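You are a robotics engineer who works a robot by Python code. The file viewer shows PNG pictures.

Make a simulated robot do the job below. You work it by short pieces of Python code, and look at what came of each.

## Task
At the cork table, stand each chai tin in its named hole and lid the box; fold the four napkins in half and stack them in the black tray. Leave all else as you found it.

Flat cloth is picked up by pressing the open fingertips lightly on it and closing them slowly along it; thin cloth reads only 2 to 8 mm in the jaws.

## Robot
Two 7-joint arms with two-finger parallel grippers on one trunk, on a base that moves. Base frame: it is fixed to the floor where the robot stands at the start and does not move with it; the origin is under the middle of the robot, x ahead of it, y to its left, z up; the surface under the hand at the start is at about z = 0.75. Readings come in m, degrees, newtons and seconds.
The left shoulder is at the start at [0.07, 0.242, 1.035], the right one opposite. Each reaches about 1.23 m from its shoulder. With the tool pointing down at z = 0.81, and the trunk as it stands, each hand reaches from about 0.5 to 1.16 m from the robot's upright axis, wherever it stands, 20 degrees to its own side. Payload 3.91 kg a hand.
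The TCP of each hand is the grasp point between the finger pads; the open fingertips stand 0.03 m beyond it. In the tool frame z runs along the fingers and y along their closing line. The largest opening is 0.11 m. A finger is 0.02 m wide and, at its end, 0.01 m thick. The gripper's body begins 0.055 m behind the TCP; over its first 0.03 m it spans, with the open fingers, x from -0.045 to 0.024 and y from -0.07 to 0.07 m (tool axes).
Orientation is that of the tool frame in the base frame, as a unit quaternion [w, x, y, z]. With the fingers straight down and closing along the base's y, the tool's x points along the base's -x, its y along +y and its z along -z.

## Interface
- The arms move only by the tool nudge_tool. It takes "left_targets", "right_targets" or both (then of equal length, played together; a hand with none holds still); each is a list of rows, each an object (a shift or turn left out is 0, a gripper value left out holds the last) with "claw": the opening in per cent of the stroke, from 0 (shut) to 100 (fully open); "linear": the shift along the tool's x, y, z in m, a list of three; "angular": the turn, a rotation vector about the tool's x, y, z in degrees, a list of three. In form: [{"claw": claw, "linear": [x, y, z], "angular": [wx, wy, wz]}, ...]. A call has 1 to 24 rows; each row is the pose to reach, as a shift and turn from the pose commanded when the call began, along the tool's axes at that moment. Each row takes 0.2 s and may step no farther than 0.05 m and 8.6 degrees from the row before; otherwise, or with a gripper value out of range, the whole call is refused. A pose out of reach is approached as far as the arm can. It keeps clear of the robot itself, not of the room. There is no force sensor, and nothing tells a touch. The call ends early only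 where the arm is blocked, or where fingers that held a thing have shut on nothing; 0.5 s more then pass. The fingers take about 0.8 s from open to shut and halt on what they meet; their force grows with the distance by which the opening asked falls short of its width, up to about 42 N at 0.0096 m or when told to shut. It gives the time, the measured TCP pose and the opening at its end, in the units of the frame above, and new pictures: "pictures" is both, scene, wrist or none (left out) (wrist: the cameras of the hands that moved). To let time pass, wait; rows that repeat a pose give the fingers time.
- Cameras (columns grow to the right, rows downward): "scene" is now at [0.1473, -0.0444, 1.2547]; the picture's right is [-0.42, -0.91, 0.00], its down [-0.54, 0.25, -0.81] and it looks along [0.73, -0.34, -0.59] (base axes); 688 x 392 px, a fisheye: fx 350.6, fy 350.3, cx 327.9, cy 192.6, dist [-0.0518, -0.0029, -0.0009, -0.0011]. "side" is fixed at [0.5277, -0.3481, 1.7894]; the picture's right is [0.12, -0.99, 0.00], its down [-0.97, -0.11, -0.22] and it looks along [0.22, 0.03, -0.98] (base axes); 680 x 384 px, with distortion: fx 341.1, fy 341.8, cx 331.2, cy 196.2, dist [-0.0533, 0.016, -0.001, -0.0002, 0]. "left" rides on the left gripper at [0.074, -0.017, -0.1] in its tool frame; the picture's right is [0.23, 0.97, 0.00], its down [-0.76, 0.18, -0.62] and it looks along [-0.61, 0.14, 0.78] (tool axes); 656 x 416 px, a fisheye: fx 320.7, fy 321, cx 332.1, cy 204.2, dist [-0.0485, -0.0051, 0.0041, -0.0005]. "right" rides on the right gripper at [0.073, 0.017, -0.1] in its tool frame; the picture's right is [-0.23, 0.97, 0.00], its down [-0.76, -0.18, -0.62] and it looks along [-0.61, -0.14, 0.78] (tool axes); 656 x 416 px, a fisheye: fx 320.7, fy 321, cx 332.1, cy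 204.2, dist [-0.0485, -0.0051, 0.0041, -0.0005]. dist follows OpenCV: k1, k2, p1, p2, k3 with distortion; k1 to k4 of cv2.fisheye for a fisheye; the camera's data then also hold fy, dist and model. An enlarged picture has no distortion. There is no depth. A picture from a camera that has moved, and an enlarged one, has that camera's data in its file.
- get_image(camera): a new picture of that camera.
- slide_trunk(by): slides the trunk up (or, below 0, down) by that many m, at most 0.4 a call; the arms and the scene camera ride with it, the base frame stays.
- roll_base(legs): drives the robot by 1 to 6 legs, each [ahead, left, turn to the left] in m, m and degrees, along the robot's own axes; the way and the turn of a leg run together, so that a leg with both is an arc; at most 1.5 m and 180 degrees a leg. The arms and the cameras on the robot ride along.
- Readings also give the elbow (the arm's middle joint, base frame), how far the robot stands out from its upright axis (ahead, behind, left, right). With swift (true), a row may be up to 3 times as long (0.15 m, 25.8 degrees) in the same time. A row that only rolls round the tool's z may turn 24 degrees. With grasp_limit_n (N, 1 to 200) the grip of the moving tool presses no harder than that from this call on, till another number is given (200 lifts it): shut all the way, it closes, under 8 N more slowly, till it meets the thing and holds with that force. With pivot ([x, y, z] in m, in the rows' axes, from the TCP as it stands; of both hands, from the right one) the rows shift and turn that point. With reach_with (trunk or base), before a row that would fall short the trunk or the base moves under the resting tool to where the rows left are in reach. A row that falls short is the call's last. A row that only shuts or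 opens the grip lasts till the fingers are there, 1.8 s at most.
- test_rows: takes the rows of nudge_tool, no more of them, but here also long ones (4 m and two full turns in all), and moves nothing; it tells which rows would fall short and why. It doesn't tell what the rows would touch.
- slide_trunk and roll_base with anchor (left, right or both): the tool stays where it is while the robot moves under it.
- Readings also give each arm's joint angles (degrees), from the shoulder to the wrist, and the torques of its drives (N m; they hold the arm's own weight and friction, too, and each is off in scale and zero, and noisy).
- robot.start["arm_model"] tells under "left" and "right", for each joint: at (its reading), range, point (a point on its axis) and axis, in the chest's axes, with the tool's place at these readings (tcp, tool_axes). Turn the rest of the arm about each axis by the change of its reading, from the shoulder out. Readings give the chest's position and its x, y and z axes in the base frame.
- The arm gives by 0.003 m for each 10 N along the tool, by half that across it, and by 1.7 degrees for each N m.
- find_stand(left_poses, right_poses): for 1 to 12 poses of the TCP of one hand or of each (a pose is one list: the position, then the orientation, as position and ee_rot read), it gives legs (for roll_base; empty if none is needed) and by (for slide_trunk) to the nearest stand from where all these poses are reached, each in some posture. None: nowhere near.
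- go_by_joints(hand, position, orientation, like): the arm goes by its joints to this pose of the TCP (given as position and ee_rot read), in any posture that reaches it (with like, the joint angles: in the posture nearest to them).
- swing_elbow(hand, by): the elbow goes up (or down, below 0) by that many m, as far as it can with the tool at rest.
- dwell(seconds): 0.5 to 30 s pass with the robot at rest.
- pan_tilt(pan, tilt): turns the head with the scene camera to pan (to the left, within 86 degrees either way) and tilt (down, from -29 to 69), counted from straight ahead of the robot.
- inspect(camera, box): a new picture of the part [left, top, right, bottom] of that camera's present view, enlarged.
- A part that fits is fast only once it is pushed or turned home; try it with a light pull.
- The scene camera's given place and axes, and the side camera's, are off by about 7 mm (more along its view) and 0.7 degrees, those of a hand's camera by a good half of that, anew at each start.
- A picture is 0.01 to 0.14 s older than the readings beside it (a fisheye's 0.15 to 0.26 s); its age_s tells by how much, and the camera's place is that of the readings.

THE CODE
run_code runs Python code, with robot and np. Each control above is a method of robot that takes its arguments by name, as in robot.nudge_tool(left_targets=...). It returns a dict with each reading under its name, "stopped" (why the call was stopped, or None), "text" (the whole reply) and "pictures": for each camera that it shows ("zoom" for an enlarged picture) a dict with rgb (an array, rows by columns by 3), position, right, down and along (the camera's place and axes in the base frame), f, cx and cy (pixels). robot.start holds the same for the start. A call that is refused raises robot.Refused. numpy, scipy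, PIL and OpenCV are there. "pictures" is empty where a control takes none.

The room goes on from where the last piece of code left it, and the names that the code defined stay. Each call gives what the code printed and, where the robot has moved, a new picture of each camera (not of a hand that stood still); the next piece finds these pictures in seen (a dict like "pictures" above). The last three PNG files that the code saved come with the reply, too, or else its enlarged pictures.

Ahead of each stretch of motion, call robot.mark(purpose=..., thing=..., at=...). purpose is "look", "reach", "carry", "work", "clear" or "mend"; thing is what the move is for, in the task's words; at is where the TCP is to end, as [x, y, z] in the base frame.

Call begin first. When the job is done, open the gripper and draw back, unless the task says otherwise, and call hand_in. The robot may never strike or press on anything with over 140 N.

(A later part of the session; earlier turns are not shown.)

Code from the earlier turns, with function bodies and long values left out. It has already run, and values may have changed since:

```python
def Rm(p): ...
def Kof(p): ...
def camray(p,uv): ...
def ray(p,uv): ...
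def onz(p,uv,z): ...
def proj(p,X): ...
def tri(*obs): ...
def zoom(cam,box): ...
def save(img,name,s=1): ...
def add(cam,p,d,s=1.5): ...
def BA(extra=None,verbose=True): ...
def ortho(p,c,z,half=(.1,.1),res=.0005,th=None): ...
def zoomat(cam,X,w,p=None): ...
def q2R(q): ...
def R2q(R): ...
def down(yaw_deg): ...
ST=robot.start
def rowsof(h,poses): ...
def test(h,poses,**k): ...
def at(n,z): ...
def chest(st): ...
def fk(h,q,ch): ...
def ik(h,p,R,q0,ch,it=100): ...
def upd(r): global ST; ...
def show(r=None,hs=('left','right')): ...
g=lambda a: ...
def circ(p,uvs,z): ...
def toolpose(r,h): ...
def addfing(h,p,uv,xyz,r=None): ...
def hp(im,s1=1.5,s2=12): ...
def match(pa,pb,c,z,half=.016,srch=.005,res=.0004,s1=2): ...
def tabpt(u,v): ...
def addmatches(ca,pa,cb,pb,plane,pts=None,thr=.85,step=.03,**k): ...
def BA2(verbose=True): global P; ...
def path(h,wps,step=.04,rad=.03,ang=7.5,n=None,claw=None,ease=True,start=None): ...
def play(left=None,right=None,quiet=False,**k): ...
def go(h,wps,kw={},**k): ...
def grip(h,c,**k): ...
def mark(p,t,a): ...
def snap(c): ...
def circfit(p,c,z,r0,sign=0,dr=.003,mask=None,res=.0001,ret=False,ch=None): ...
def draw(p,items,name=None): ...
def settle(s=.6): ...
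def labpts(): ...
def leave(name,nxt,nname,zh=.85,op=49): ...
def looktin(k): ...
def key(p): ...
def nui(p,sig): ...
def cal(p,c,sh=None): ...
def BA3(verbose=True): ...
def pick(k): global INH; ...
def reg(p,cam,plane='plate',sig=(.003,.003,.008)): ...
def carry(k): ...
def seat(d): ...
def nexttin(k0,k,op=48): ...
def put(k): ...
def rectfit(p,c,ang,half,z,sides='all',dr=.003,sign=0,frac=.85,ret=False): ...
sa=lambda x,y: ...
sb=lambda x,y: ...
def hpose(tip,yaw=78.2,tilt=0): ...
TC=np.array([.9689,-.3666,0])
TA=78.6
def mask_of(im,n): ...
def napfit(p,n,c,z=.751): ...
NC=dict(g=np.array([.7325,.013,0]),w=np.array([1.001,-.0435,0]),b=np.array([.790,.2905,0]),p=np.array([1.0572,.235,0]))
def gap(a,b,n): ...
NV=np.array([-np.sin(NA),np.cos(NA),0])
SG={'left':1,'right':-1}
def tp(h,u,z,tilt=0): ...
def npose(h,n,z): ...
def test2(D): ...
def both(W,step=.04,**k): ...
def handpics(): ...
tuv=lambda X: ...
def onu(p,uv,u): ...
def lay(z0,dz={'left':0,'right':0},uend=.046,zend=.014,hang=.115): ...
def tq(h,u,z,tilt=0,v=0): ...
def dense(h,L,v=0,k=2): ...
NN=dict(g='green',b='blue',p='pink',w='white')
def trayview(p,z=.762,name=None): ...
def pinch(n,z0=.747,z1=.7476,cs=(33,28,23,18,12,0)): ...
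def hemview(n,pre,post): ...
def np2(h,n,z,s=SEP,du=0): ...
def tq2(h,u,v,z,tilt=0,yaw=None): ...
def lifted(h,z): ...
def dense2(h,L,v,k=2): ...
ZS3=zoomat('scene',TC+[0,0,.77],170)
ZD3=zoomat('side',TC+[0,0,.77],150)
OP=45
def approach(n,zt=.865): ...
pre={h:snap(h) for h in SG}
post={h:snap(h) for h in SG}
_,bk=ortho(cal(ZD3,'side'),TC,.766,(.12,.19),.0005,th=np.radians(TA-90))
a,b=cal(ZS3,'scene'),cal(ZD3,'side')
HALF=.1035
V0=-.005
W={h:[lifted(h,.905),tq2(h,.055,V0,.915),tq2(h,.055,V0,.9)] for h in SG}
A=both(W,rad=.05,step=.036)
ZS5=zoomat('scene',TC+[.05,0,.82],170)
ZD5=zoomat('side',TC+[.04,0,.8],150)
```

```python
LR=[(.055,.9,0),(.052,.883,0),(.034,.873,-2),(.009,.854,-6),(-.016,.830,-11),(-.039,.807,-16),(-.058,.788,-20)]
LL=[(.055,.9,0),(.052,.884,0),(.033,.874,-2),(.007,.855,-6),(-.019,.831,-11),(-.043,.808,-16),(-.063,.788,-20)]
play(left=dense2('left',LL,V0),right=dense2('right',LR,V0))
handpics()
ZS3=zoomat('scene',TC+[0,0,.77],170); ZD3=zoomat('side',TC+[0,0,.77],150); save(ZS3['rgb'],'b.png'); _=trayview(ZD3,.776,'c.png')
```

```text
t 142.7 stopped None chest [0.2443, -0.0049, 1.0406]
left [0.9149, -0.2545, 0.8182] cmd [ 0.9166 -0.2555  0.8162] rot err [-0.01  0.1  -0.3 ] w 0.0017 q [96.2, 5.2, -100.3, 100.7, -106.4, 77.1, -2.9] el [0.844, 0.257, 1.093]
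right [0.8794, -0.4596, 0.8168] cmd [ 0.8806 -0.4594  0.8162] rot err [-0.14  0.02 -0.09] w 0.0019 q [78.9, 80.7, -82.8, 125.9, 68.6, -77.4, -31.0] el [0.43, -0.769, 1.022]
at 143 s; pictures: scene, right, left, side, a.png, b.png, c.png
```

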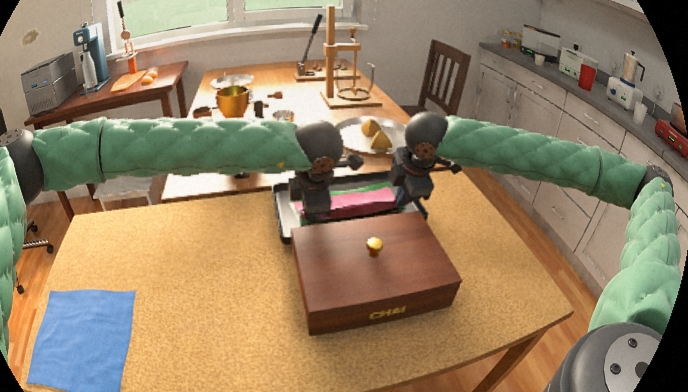

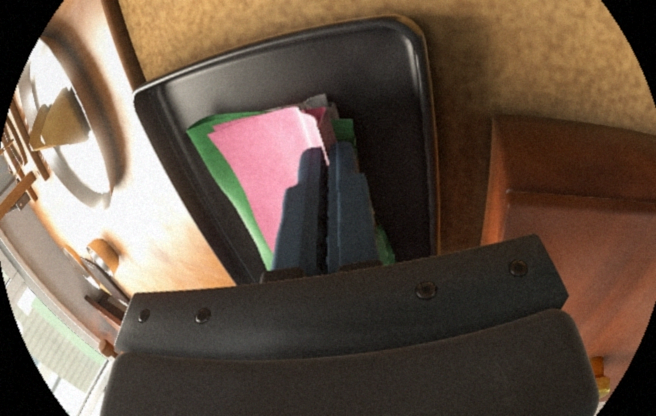

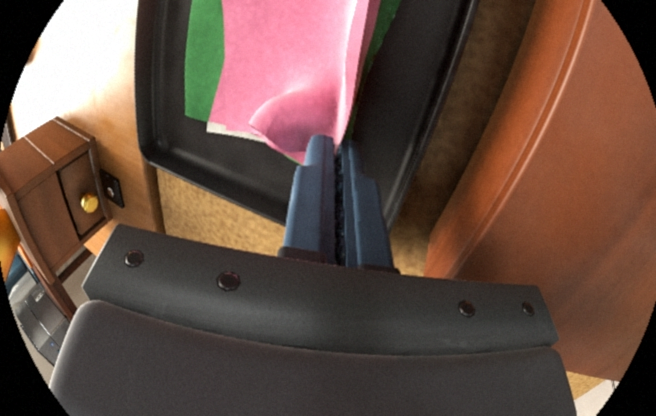

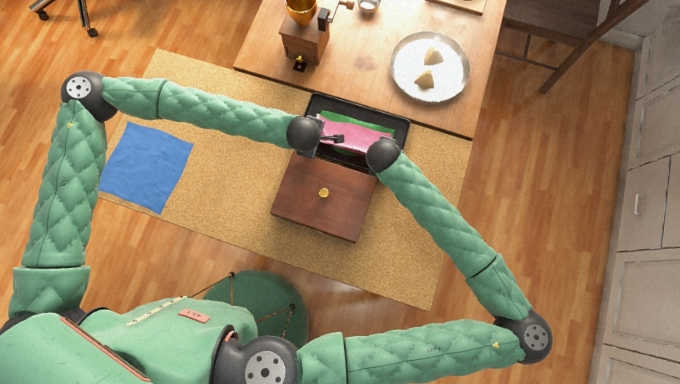

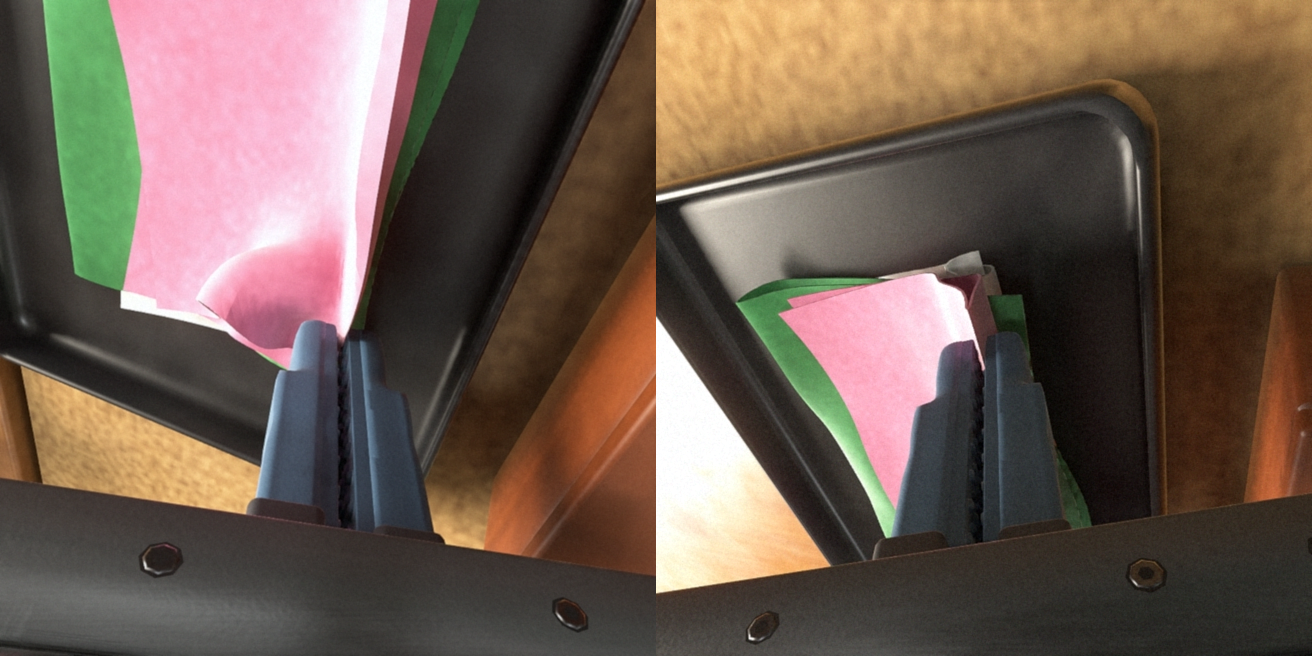

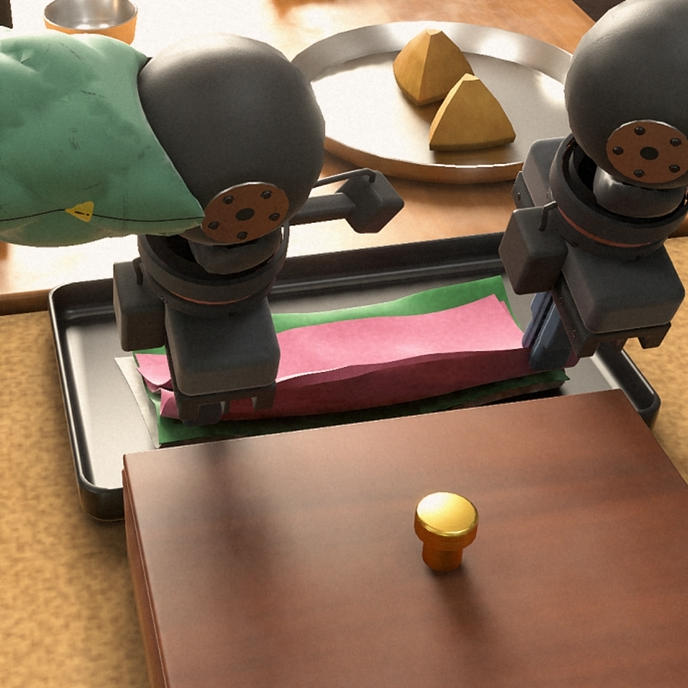

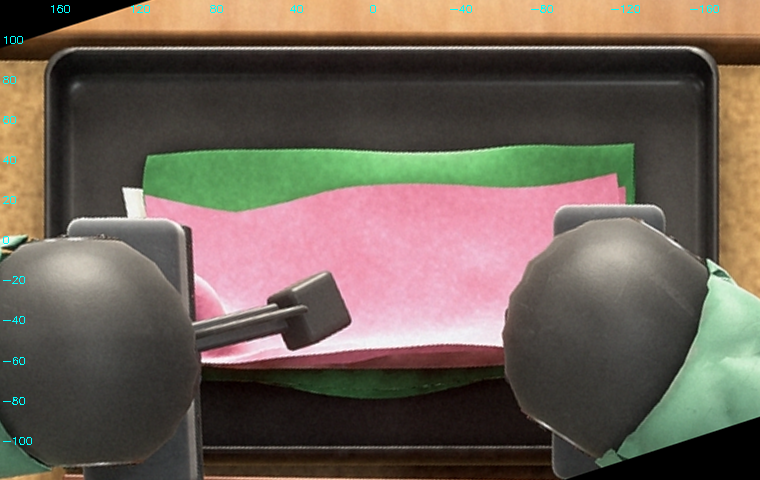

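```python
mark('clear','pink napkin',tq2('right',-.06,V0,.87,-5)[0])
U={'left':-.063,'right':-.058}
play(**{h:[tq2(h,U[h],V0,.788,-20)+(20,)] for h in SG},quiet=True)
A=both({h:[tq2(h,U[h]-.012,V0,.82,-19)+(28,),tq2(h,-.06,V0,.88,-3)+(36,)] for h in SG},step=.03,ang=7)
play(**A)
handpics()
ZS3=zoomat('scene',TC+[0,0,.77],170); ZD3=zoomat('side',TC+[0,0,.77],150); save(ZS3['rgb'],'b.png'); _=trayview(ZD3,.776,'c.png')
```

```text
t 145.2 stopped None chest [0.245, -0.0049, 1.0393]
left [0.9263, -0.2561, 0.9114] cmd [ 0.928  -0.2579  0.91  ] rot err [-0.34 -0.06 -0.05] w 0.0386 q [98.3, 4.4, -92.0, 91.6, -85.2, 87.0, -14.6] el [0.841, 0.249, 1.117]
right [0.8867, -0.4607, 0.9106] cmd [ 0.8871 -0.4608  0.91  ] rot err [-0.26 -0.15 -0.05] w 0.0378 q [87.5, 75.8, -79.1, 117.7, 90.1, -95.9, -36.8] el [0.475, -0.757, 1.04]
at 145 s; pictures: scene, right, left, side, a.png, b.png, c.png
```

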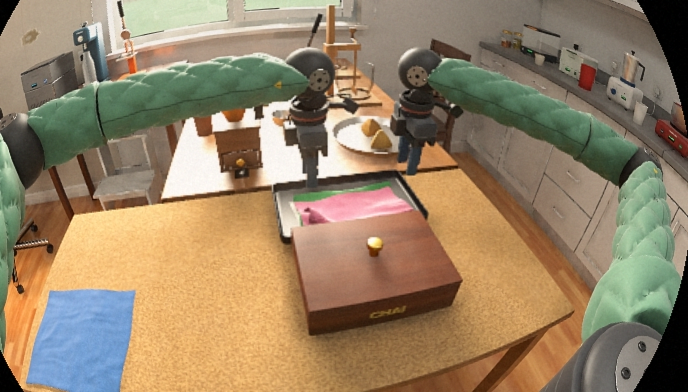

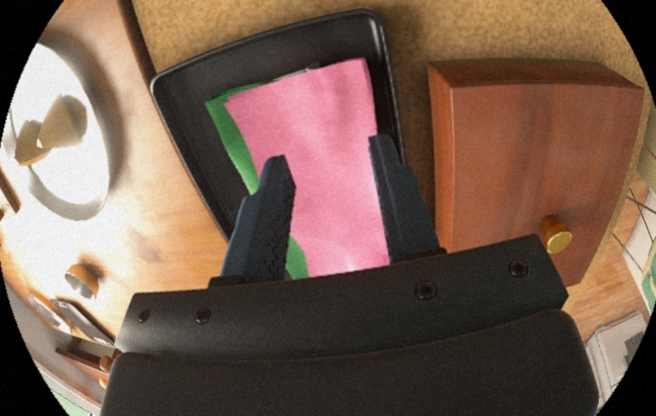

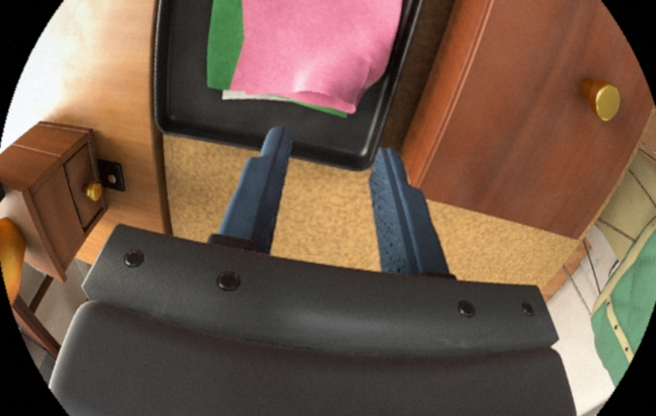

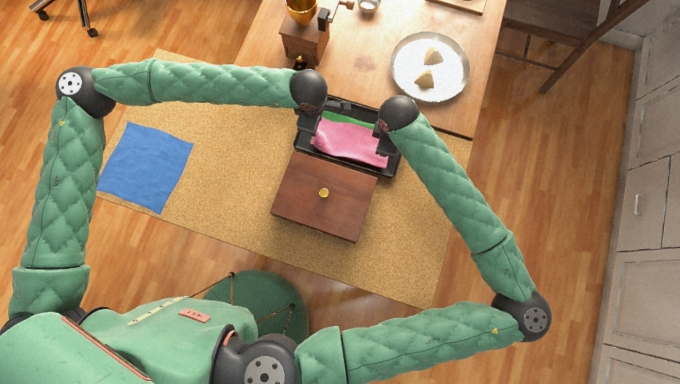

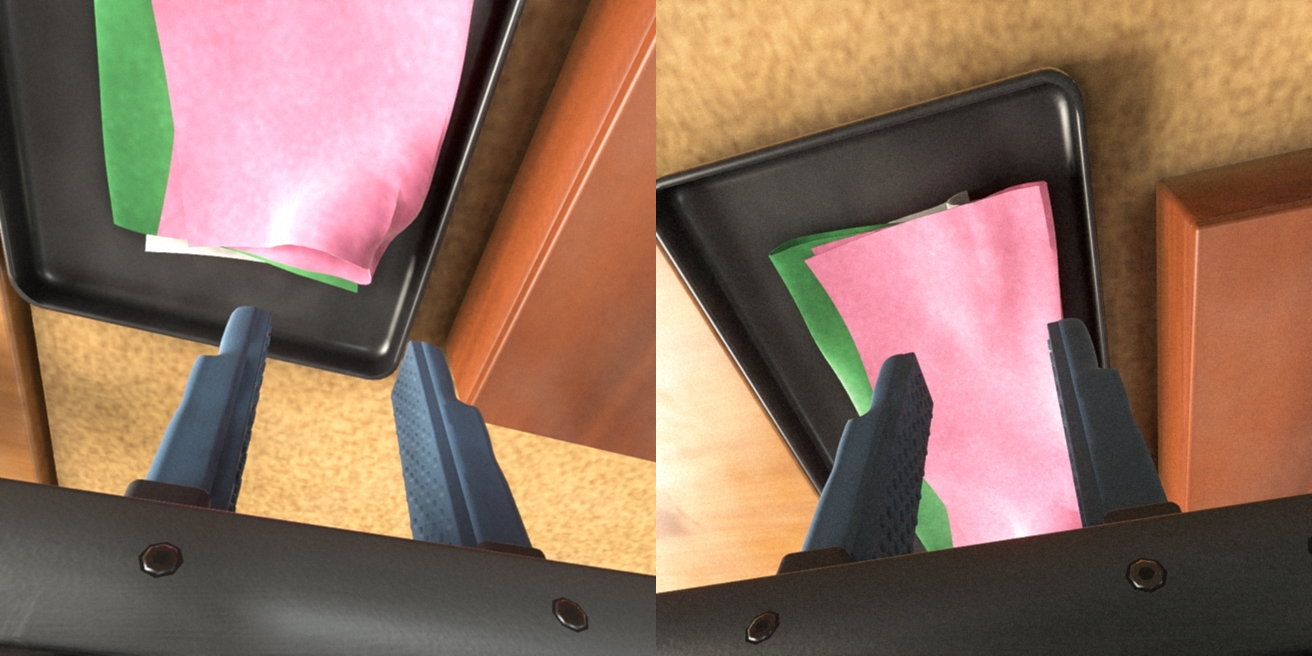

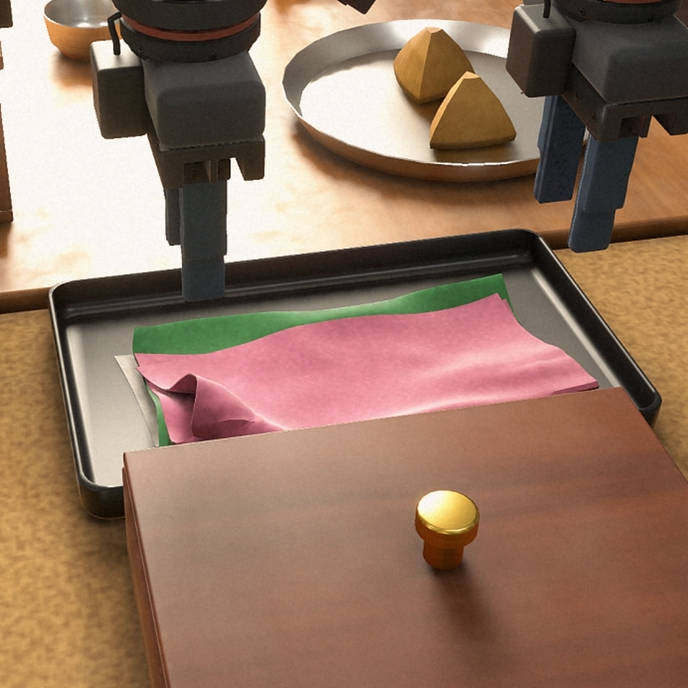

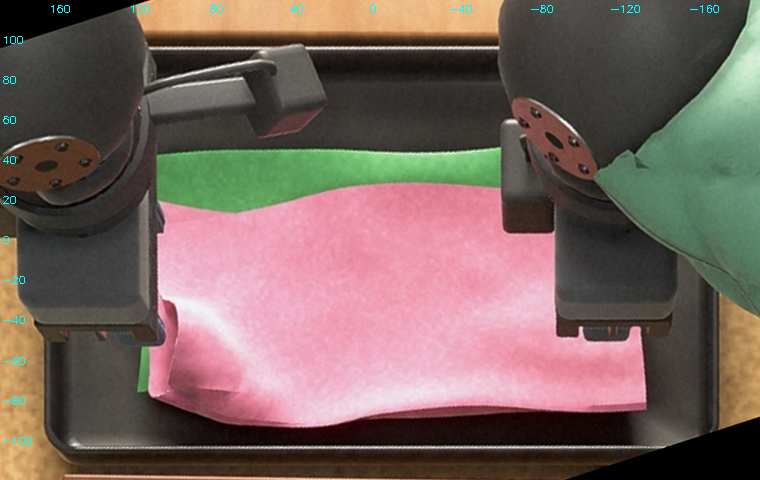

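```python
zl=zoom('left',[240,50,380,130]); zs=zoom('scene',[287,192,335,232]); zd=zoom('side',[300,122,350,156])
save(zl['rgb'],'a.png'); save(zs['rgb'],'b.png'); save(zd['rgb'],'c.png')
```

```text
at 145 s; pictures: a.png, b.png, c.png
```

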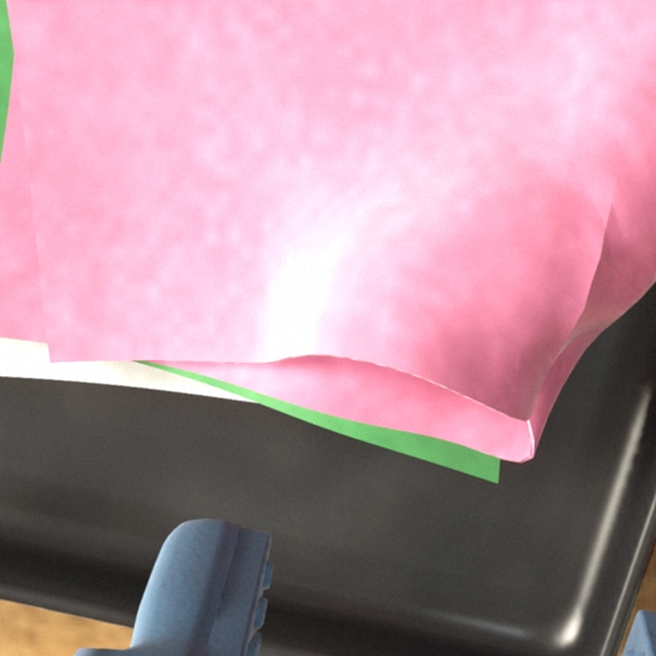

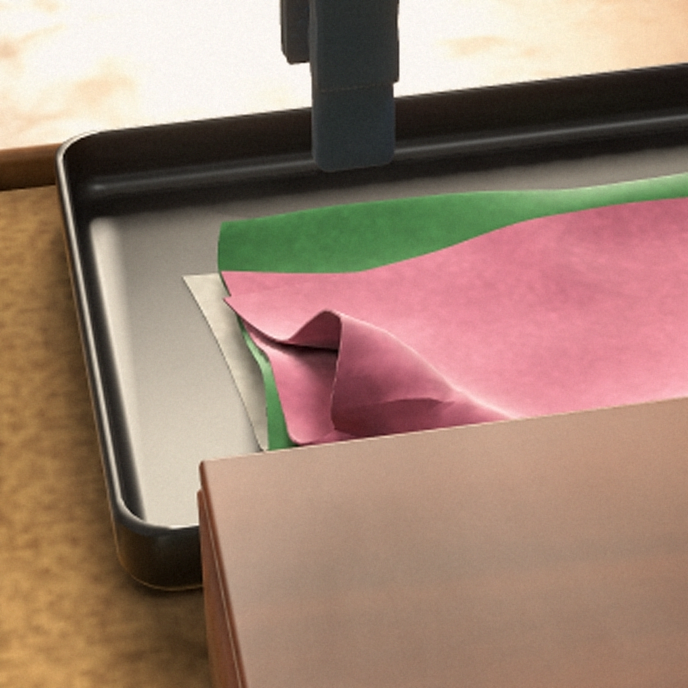

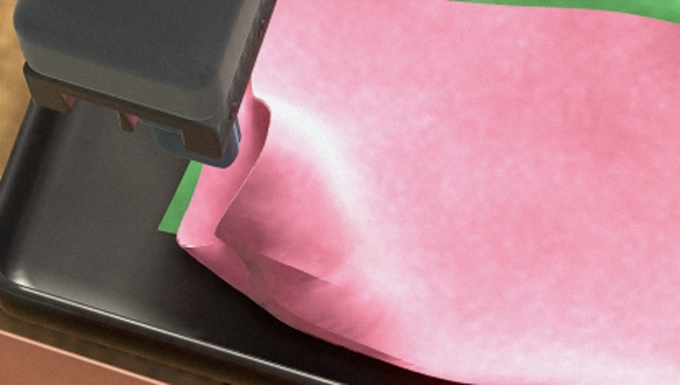

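```python
a,b,c=cal(zl,'left'),cal(zs,'scene'),cal(zd,'side')
for n,ob in(('arch',((a,(310,355)),(b,(335,312)),(c,(268,105)))),('arch sb',((b,(335,312)),(c,(266,103)))),('kink',((a,(528,421)),(b,(333,425)),(c,(216,236)))),('crease corner',((a,(527,461)),(b,(293,442)),(c,(178,241)))),('top corner',((a,(50,361)),(b,(225,298)))),('green corner',((a,(498,483)),(c,(158,230))))):
    X,e=tri(*ob); print(n,tuv(X),e)
print('bottom corner',tuv(onz(b,(222,271),.768)),'top',tuv(onz(b,(225,298),.768)))
```

```text
arch [-0.0359  0.1     0.789 ] [0.003, 0.0038, 0.0013]
arch sb [-0.0377  0.0992  0.7901] [0.0027, 0.0027]
kink [-0.0732  0.1058  0.777 ] [0.003, 0.002, 0.0011]
crease corner [-0.0753  0.1162  0.7728] [0.0014, 0.0002, 0.0014]
top corner [0.0151 0.124  0.759 ] [0.0013, 0.0013]
green corner [-0.0717  0.1242  0.7658] [0.0014, 0.0014]
bottom corner [0.0163 0.1232 0.768 ] top [0.0023 0.1244 0.768 ]
at 145 s; pictures: none, as the robot has not moved
```

```python
SS={'left':.094,'right':.104}
def npose(h,n,z): return hpose(NC[n]+SG[h]*SS[h]*NV+[0,0,z],77.2)
print(test2({h:[npose(h,'b',.88),npose(h,'b',.748)] for h in SG}))
OP=45
approach('b',.88)
pre={h:snap(h) for h in SG}
pinch('b',.748,.749,cs=(41,37,33,29,24,18,12,0))
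post={h:snap(h) for h in SG}
hemview('b',pre,post); handpics(); save(zoomat('scene',NC['b']+[0,0,.76],150)['rgb'],'b.png')
```

```text
every row is in reach
t 150.2 stopped None chest [0.2422, 0.0039, 1.0398]
left [0.8097, 0.3855, 0.7811] cmd [0.8108 0.3822 0.7775] rot err [-0.02 -0.16  0.21] w 0.0477 q [90.9, 75.2, -99.1, 128.4, -95.5, 83.3, -49.3] el [0.477, 0.757, 1.037]
right [0.767, 0.1912, 0.7806] cmd [0.767  0.1891 0.7775] rot err [-0.32  0.04  0.14] w 0.0498 q [83.3, 10.8, -91.2, 114.0, 82.7, -90.5, 26.1] el [0.841, -0.306, 0.976]
t 153.5 stopped None chest [0.2433, 0.0042, 1.0396]
left [0.8102, 0.3855, 0.7812] cmd [0.8108 0.3822 0.779 ] rot err [ 0.07 -0.09  0.14] w 0.0019 q [90.8, 75.3, -98.9, 128.5, -95.5, 83.4, -49.3] el [0.477, 0.757, 1.037]
right [0.7669, 0.1912, 0.7807] cmd [0.767  0.1891 0.779 ] rot err [-0.3   0.2  -0.02] w 0.0021 q [83.2, 10.8, -91.1, 114.1, 82.7, -90.6, 26.3] el [0.841, -0.306, 0.976]
at 154 s; pictures: scene, right, left, side, c.png, a.png, b.png
```

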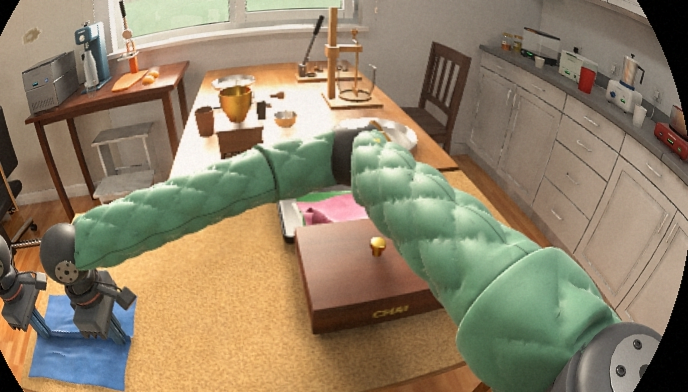

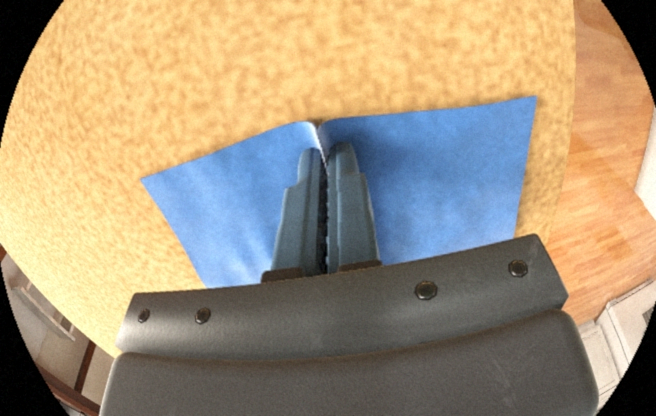

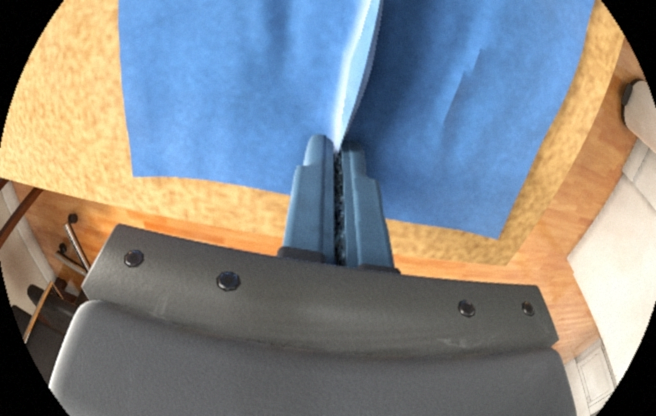

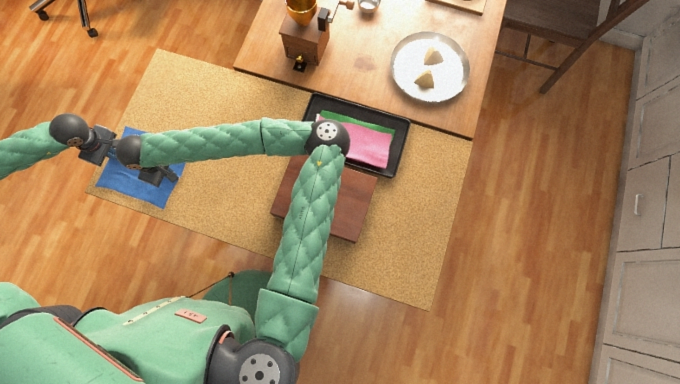

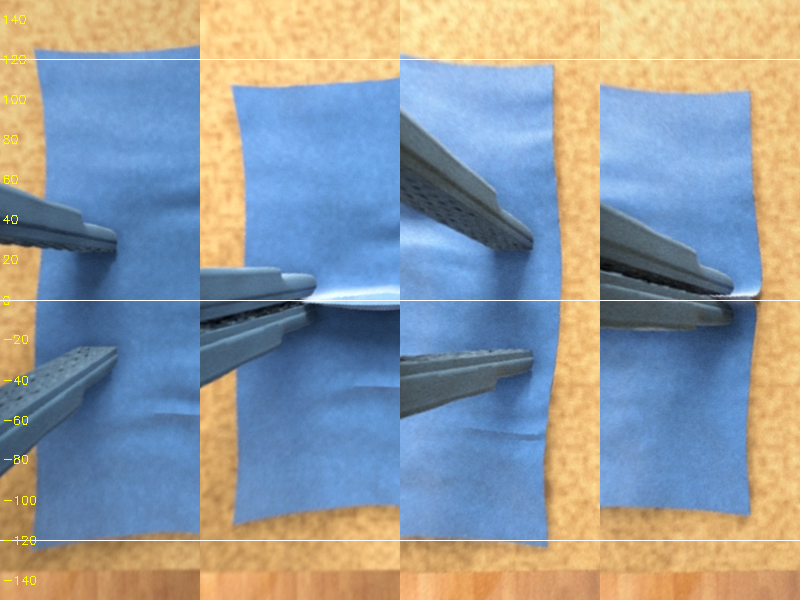

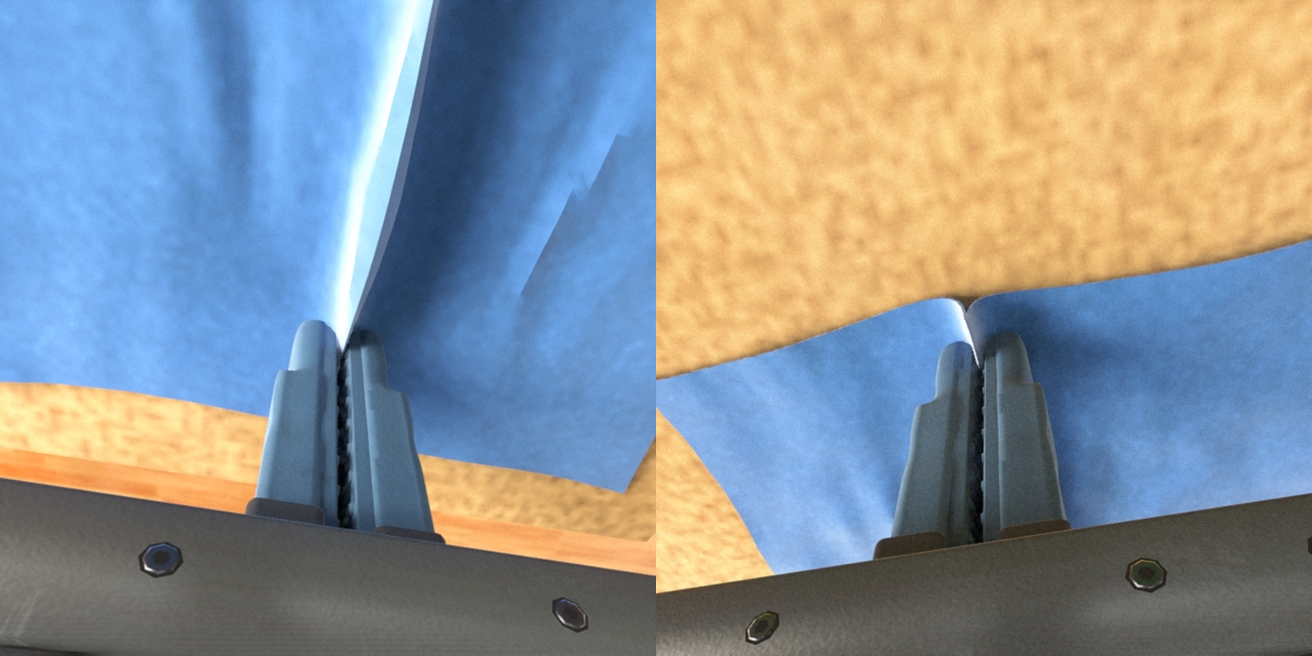

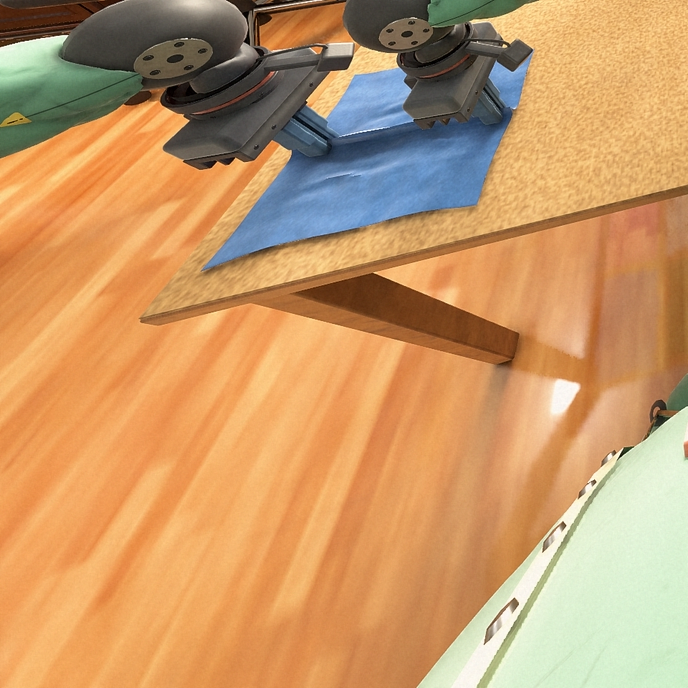

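```python
HALF=.0999; V0=-.006
W={h:[lifted(h,.915),tq2(h,-.11,.3,.94),tq2(h,-.082,V0,.935),tq2(h,-.082,V0,.912)] for h in SG}
print(test2(W))
A=both(W,rad=.05,step=.036)
mark('carry','blue napkin',tq2('right',.023,V0,.786,29)[0])
play(**A)
handpics()
ZS5=zoomat('scene',TC+[-.06,0,.83],180); ZD5=zoomat('side',TC+[-.03,0,.8],160); save(ZS5['rgb'],'b.png'); save(ZD5['rgb'],'c.png')
```

```text
every row is in reach
t 159.4 stopped None chest [0.2452, -0.0054, 1.0402]
left [0.9052, -0.2579, 0.9441] cmd [ 0.9071 -0.2583  0.942 ] rot err [-0.18 -0.15  0.12] w 0.0019 q [101.0, 4.2, -91.4, 92.2, -79.7, 88.5, -13.7] el [0.837, 0.246, 1.144]
right [0.8672, -0.4546, 0.9422] cmd [ 0.8676 -0.4542  0.942 ] rot err [-0.07  0.09  0.12] w 0.0019 q [85.8, 75.6, -73.5, 118.5, 94.5, -101.4, -35.5] el [0.476, -0.757, 1.039]
at 160 s; pictures: scene, right, left, side, a.png, b.png, c.png
```

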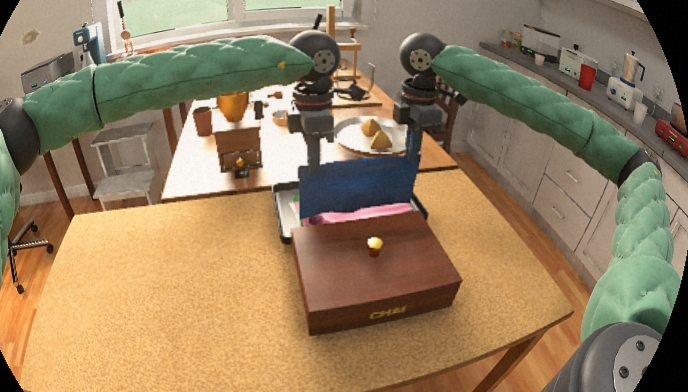

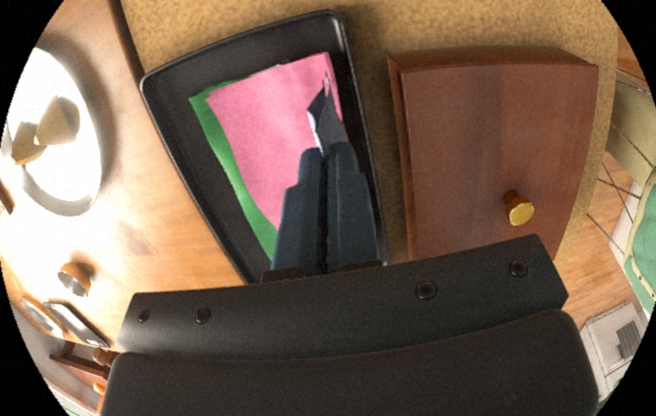

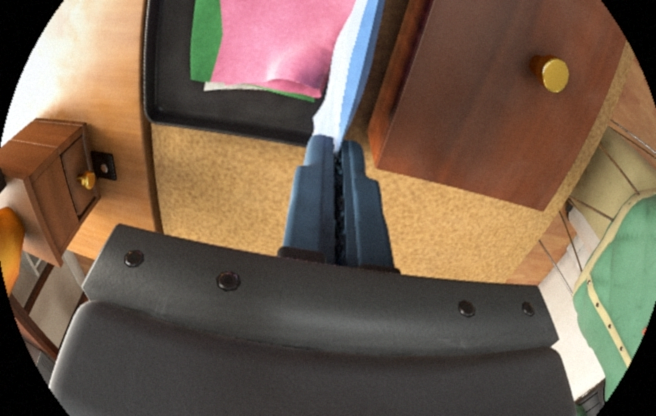

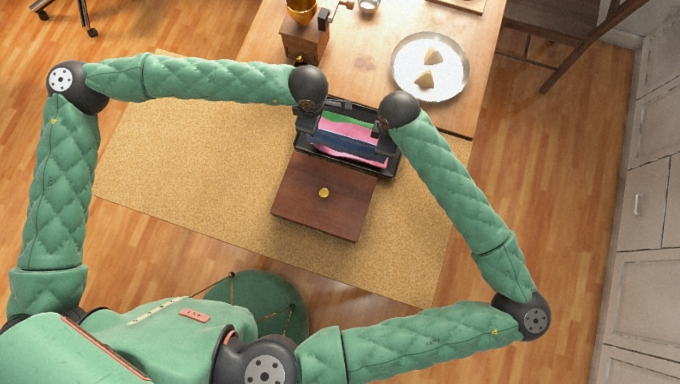

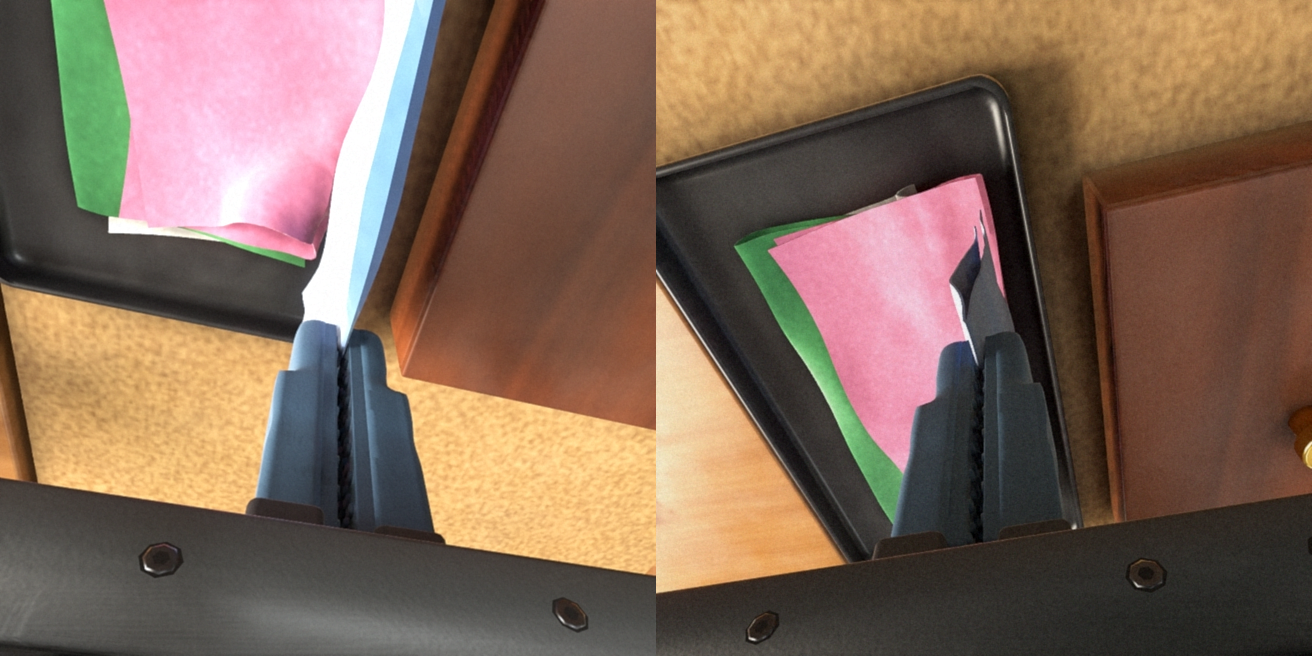

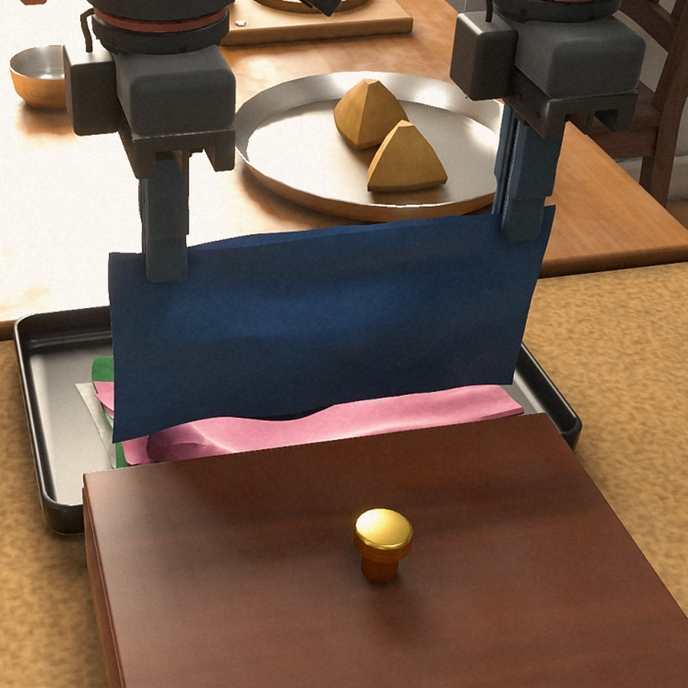

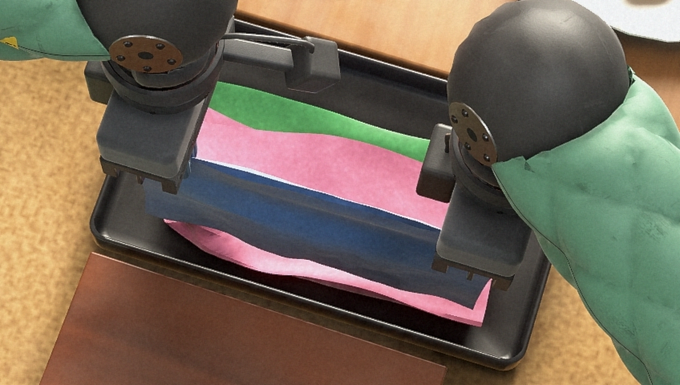

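```python
L=[(-.082,.912,0),(-.080,.889,0),(-.063,.877,3),(-.040,.857,9),(-.018,.833,16),(.004,.809,23),(.025,.787,29)]
play(**{h:dense2(h,L,V0) for h in SG})
handpics()
ZS3=zoomat('scene',TC+[0,0,.77],170); ZD3=zoomat('side',TC+[0,0,.77],150); save(ZS3['rgb'],'b.png'); _=trayview(ZD3,.78,'c.png')
```

```text
t 163.0 stopped None chest [0.2464, -0.0053, 1.0387]
left [1.0242, -0.281, 0.8162] cmd [ 1.0262 -0.2825  0.8132] rot err [-0.21 -0.16 -0.2 ] w 0.0019 q [88.6, -8.6, -93.5, 53.1, -67.1, 104.3, -38.0] el [0.834, 0.127, 1.024]
right [0.9862, -0.4776, 0.8142] cmd [ 0.9867 -0.4783  0.8132] rot err [-0.12 -0.16  0.11] w 0.0019 q [82.7, 60.1, -84.6, 88.0, 104.9, -110.4, -47.5] el [0.607, -0.692, 1.005]
at 163 s; pictures: scene, right, left, side, a.png, b.png, c.png
```

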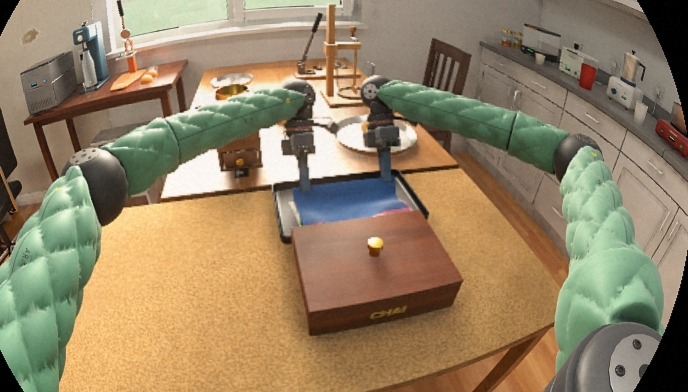

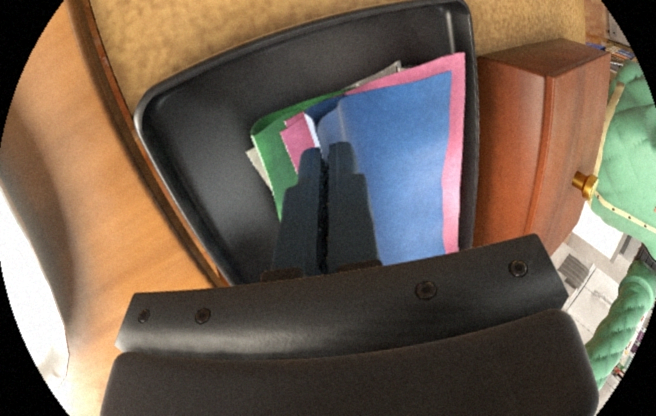

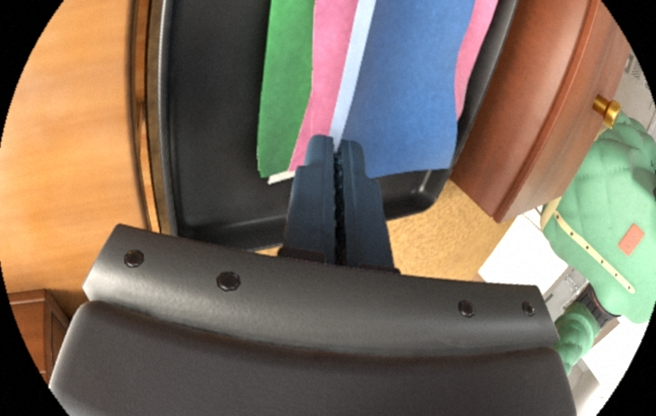

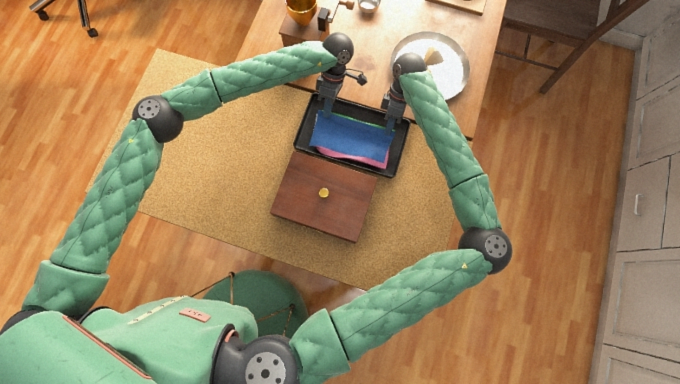

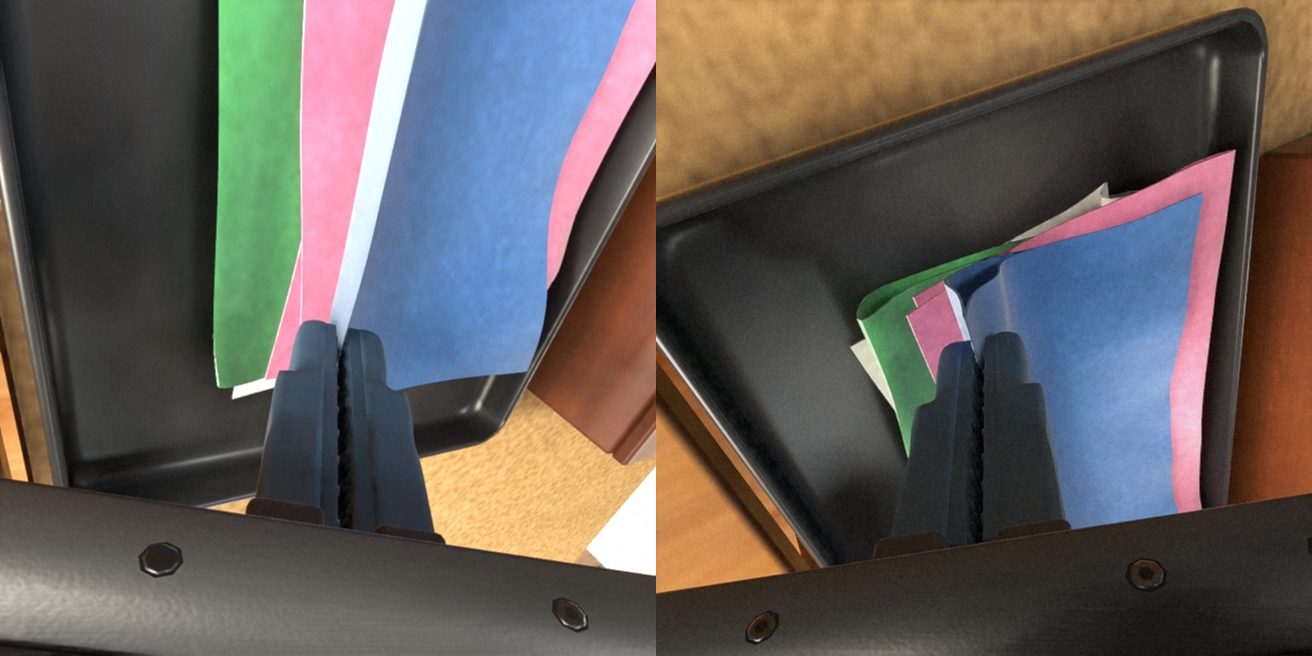

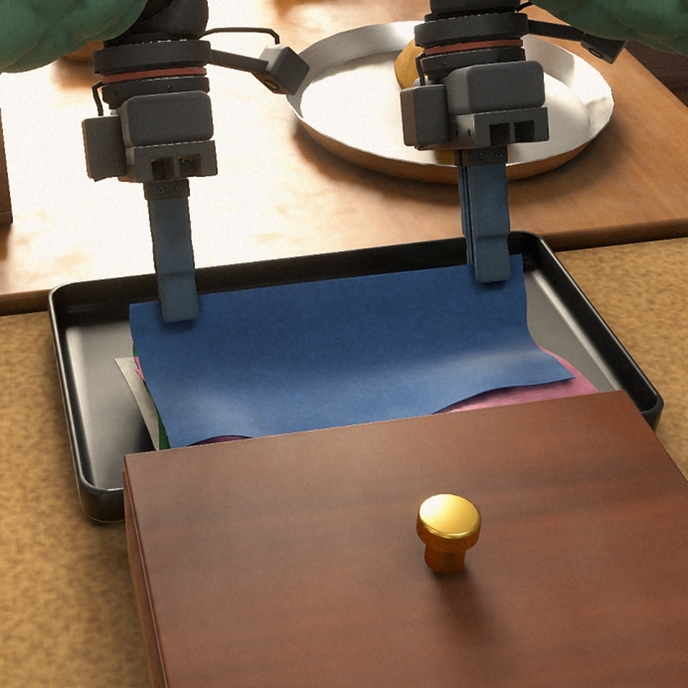

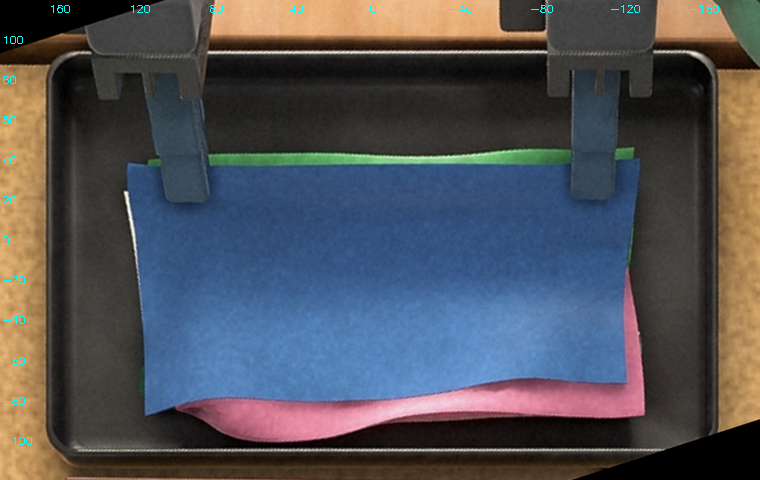

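```python
save(zoom('right',[300,45,470,150])['rgb'],'a.png',1.3); save(zoom('left',[365,110,475,220])['rgb'],'b.png')
save(np.hstack([zoom('scene',[287,185,337,235])['rgb'],zoom('scene',[365,180,415,230])['rgb']]),'c.png')
```

```text
at 163 s; pictures: a.png, b.png, c.png
```

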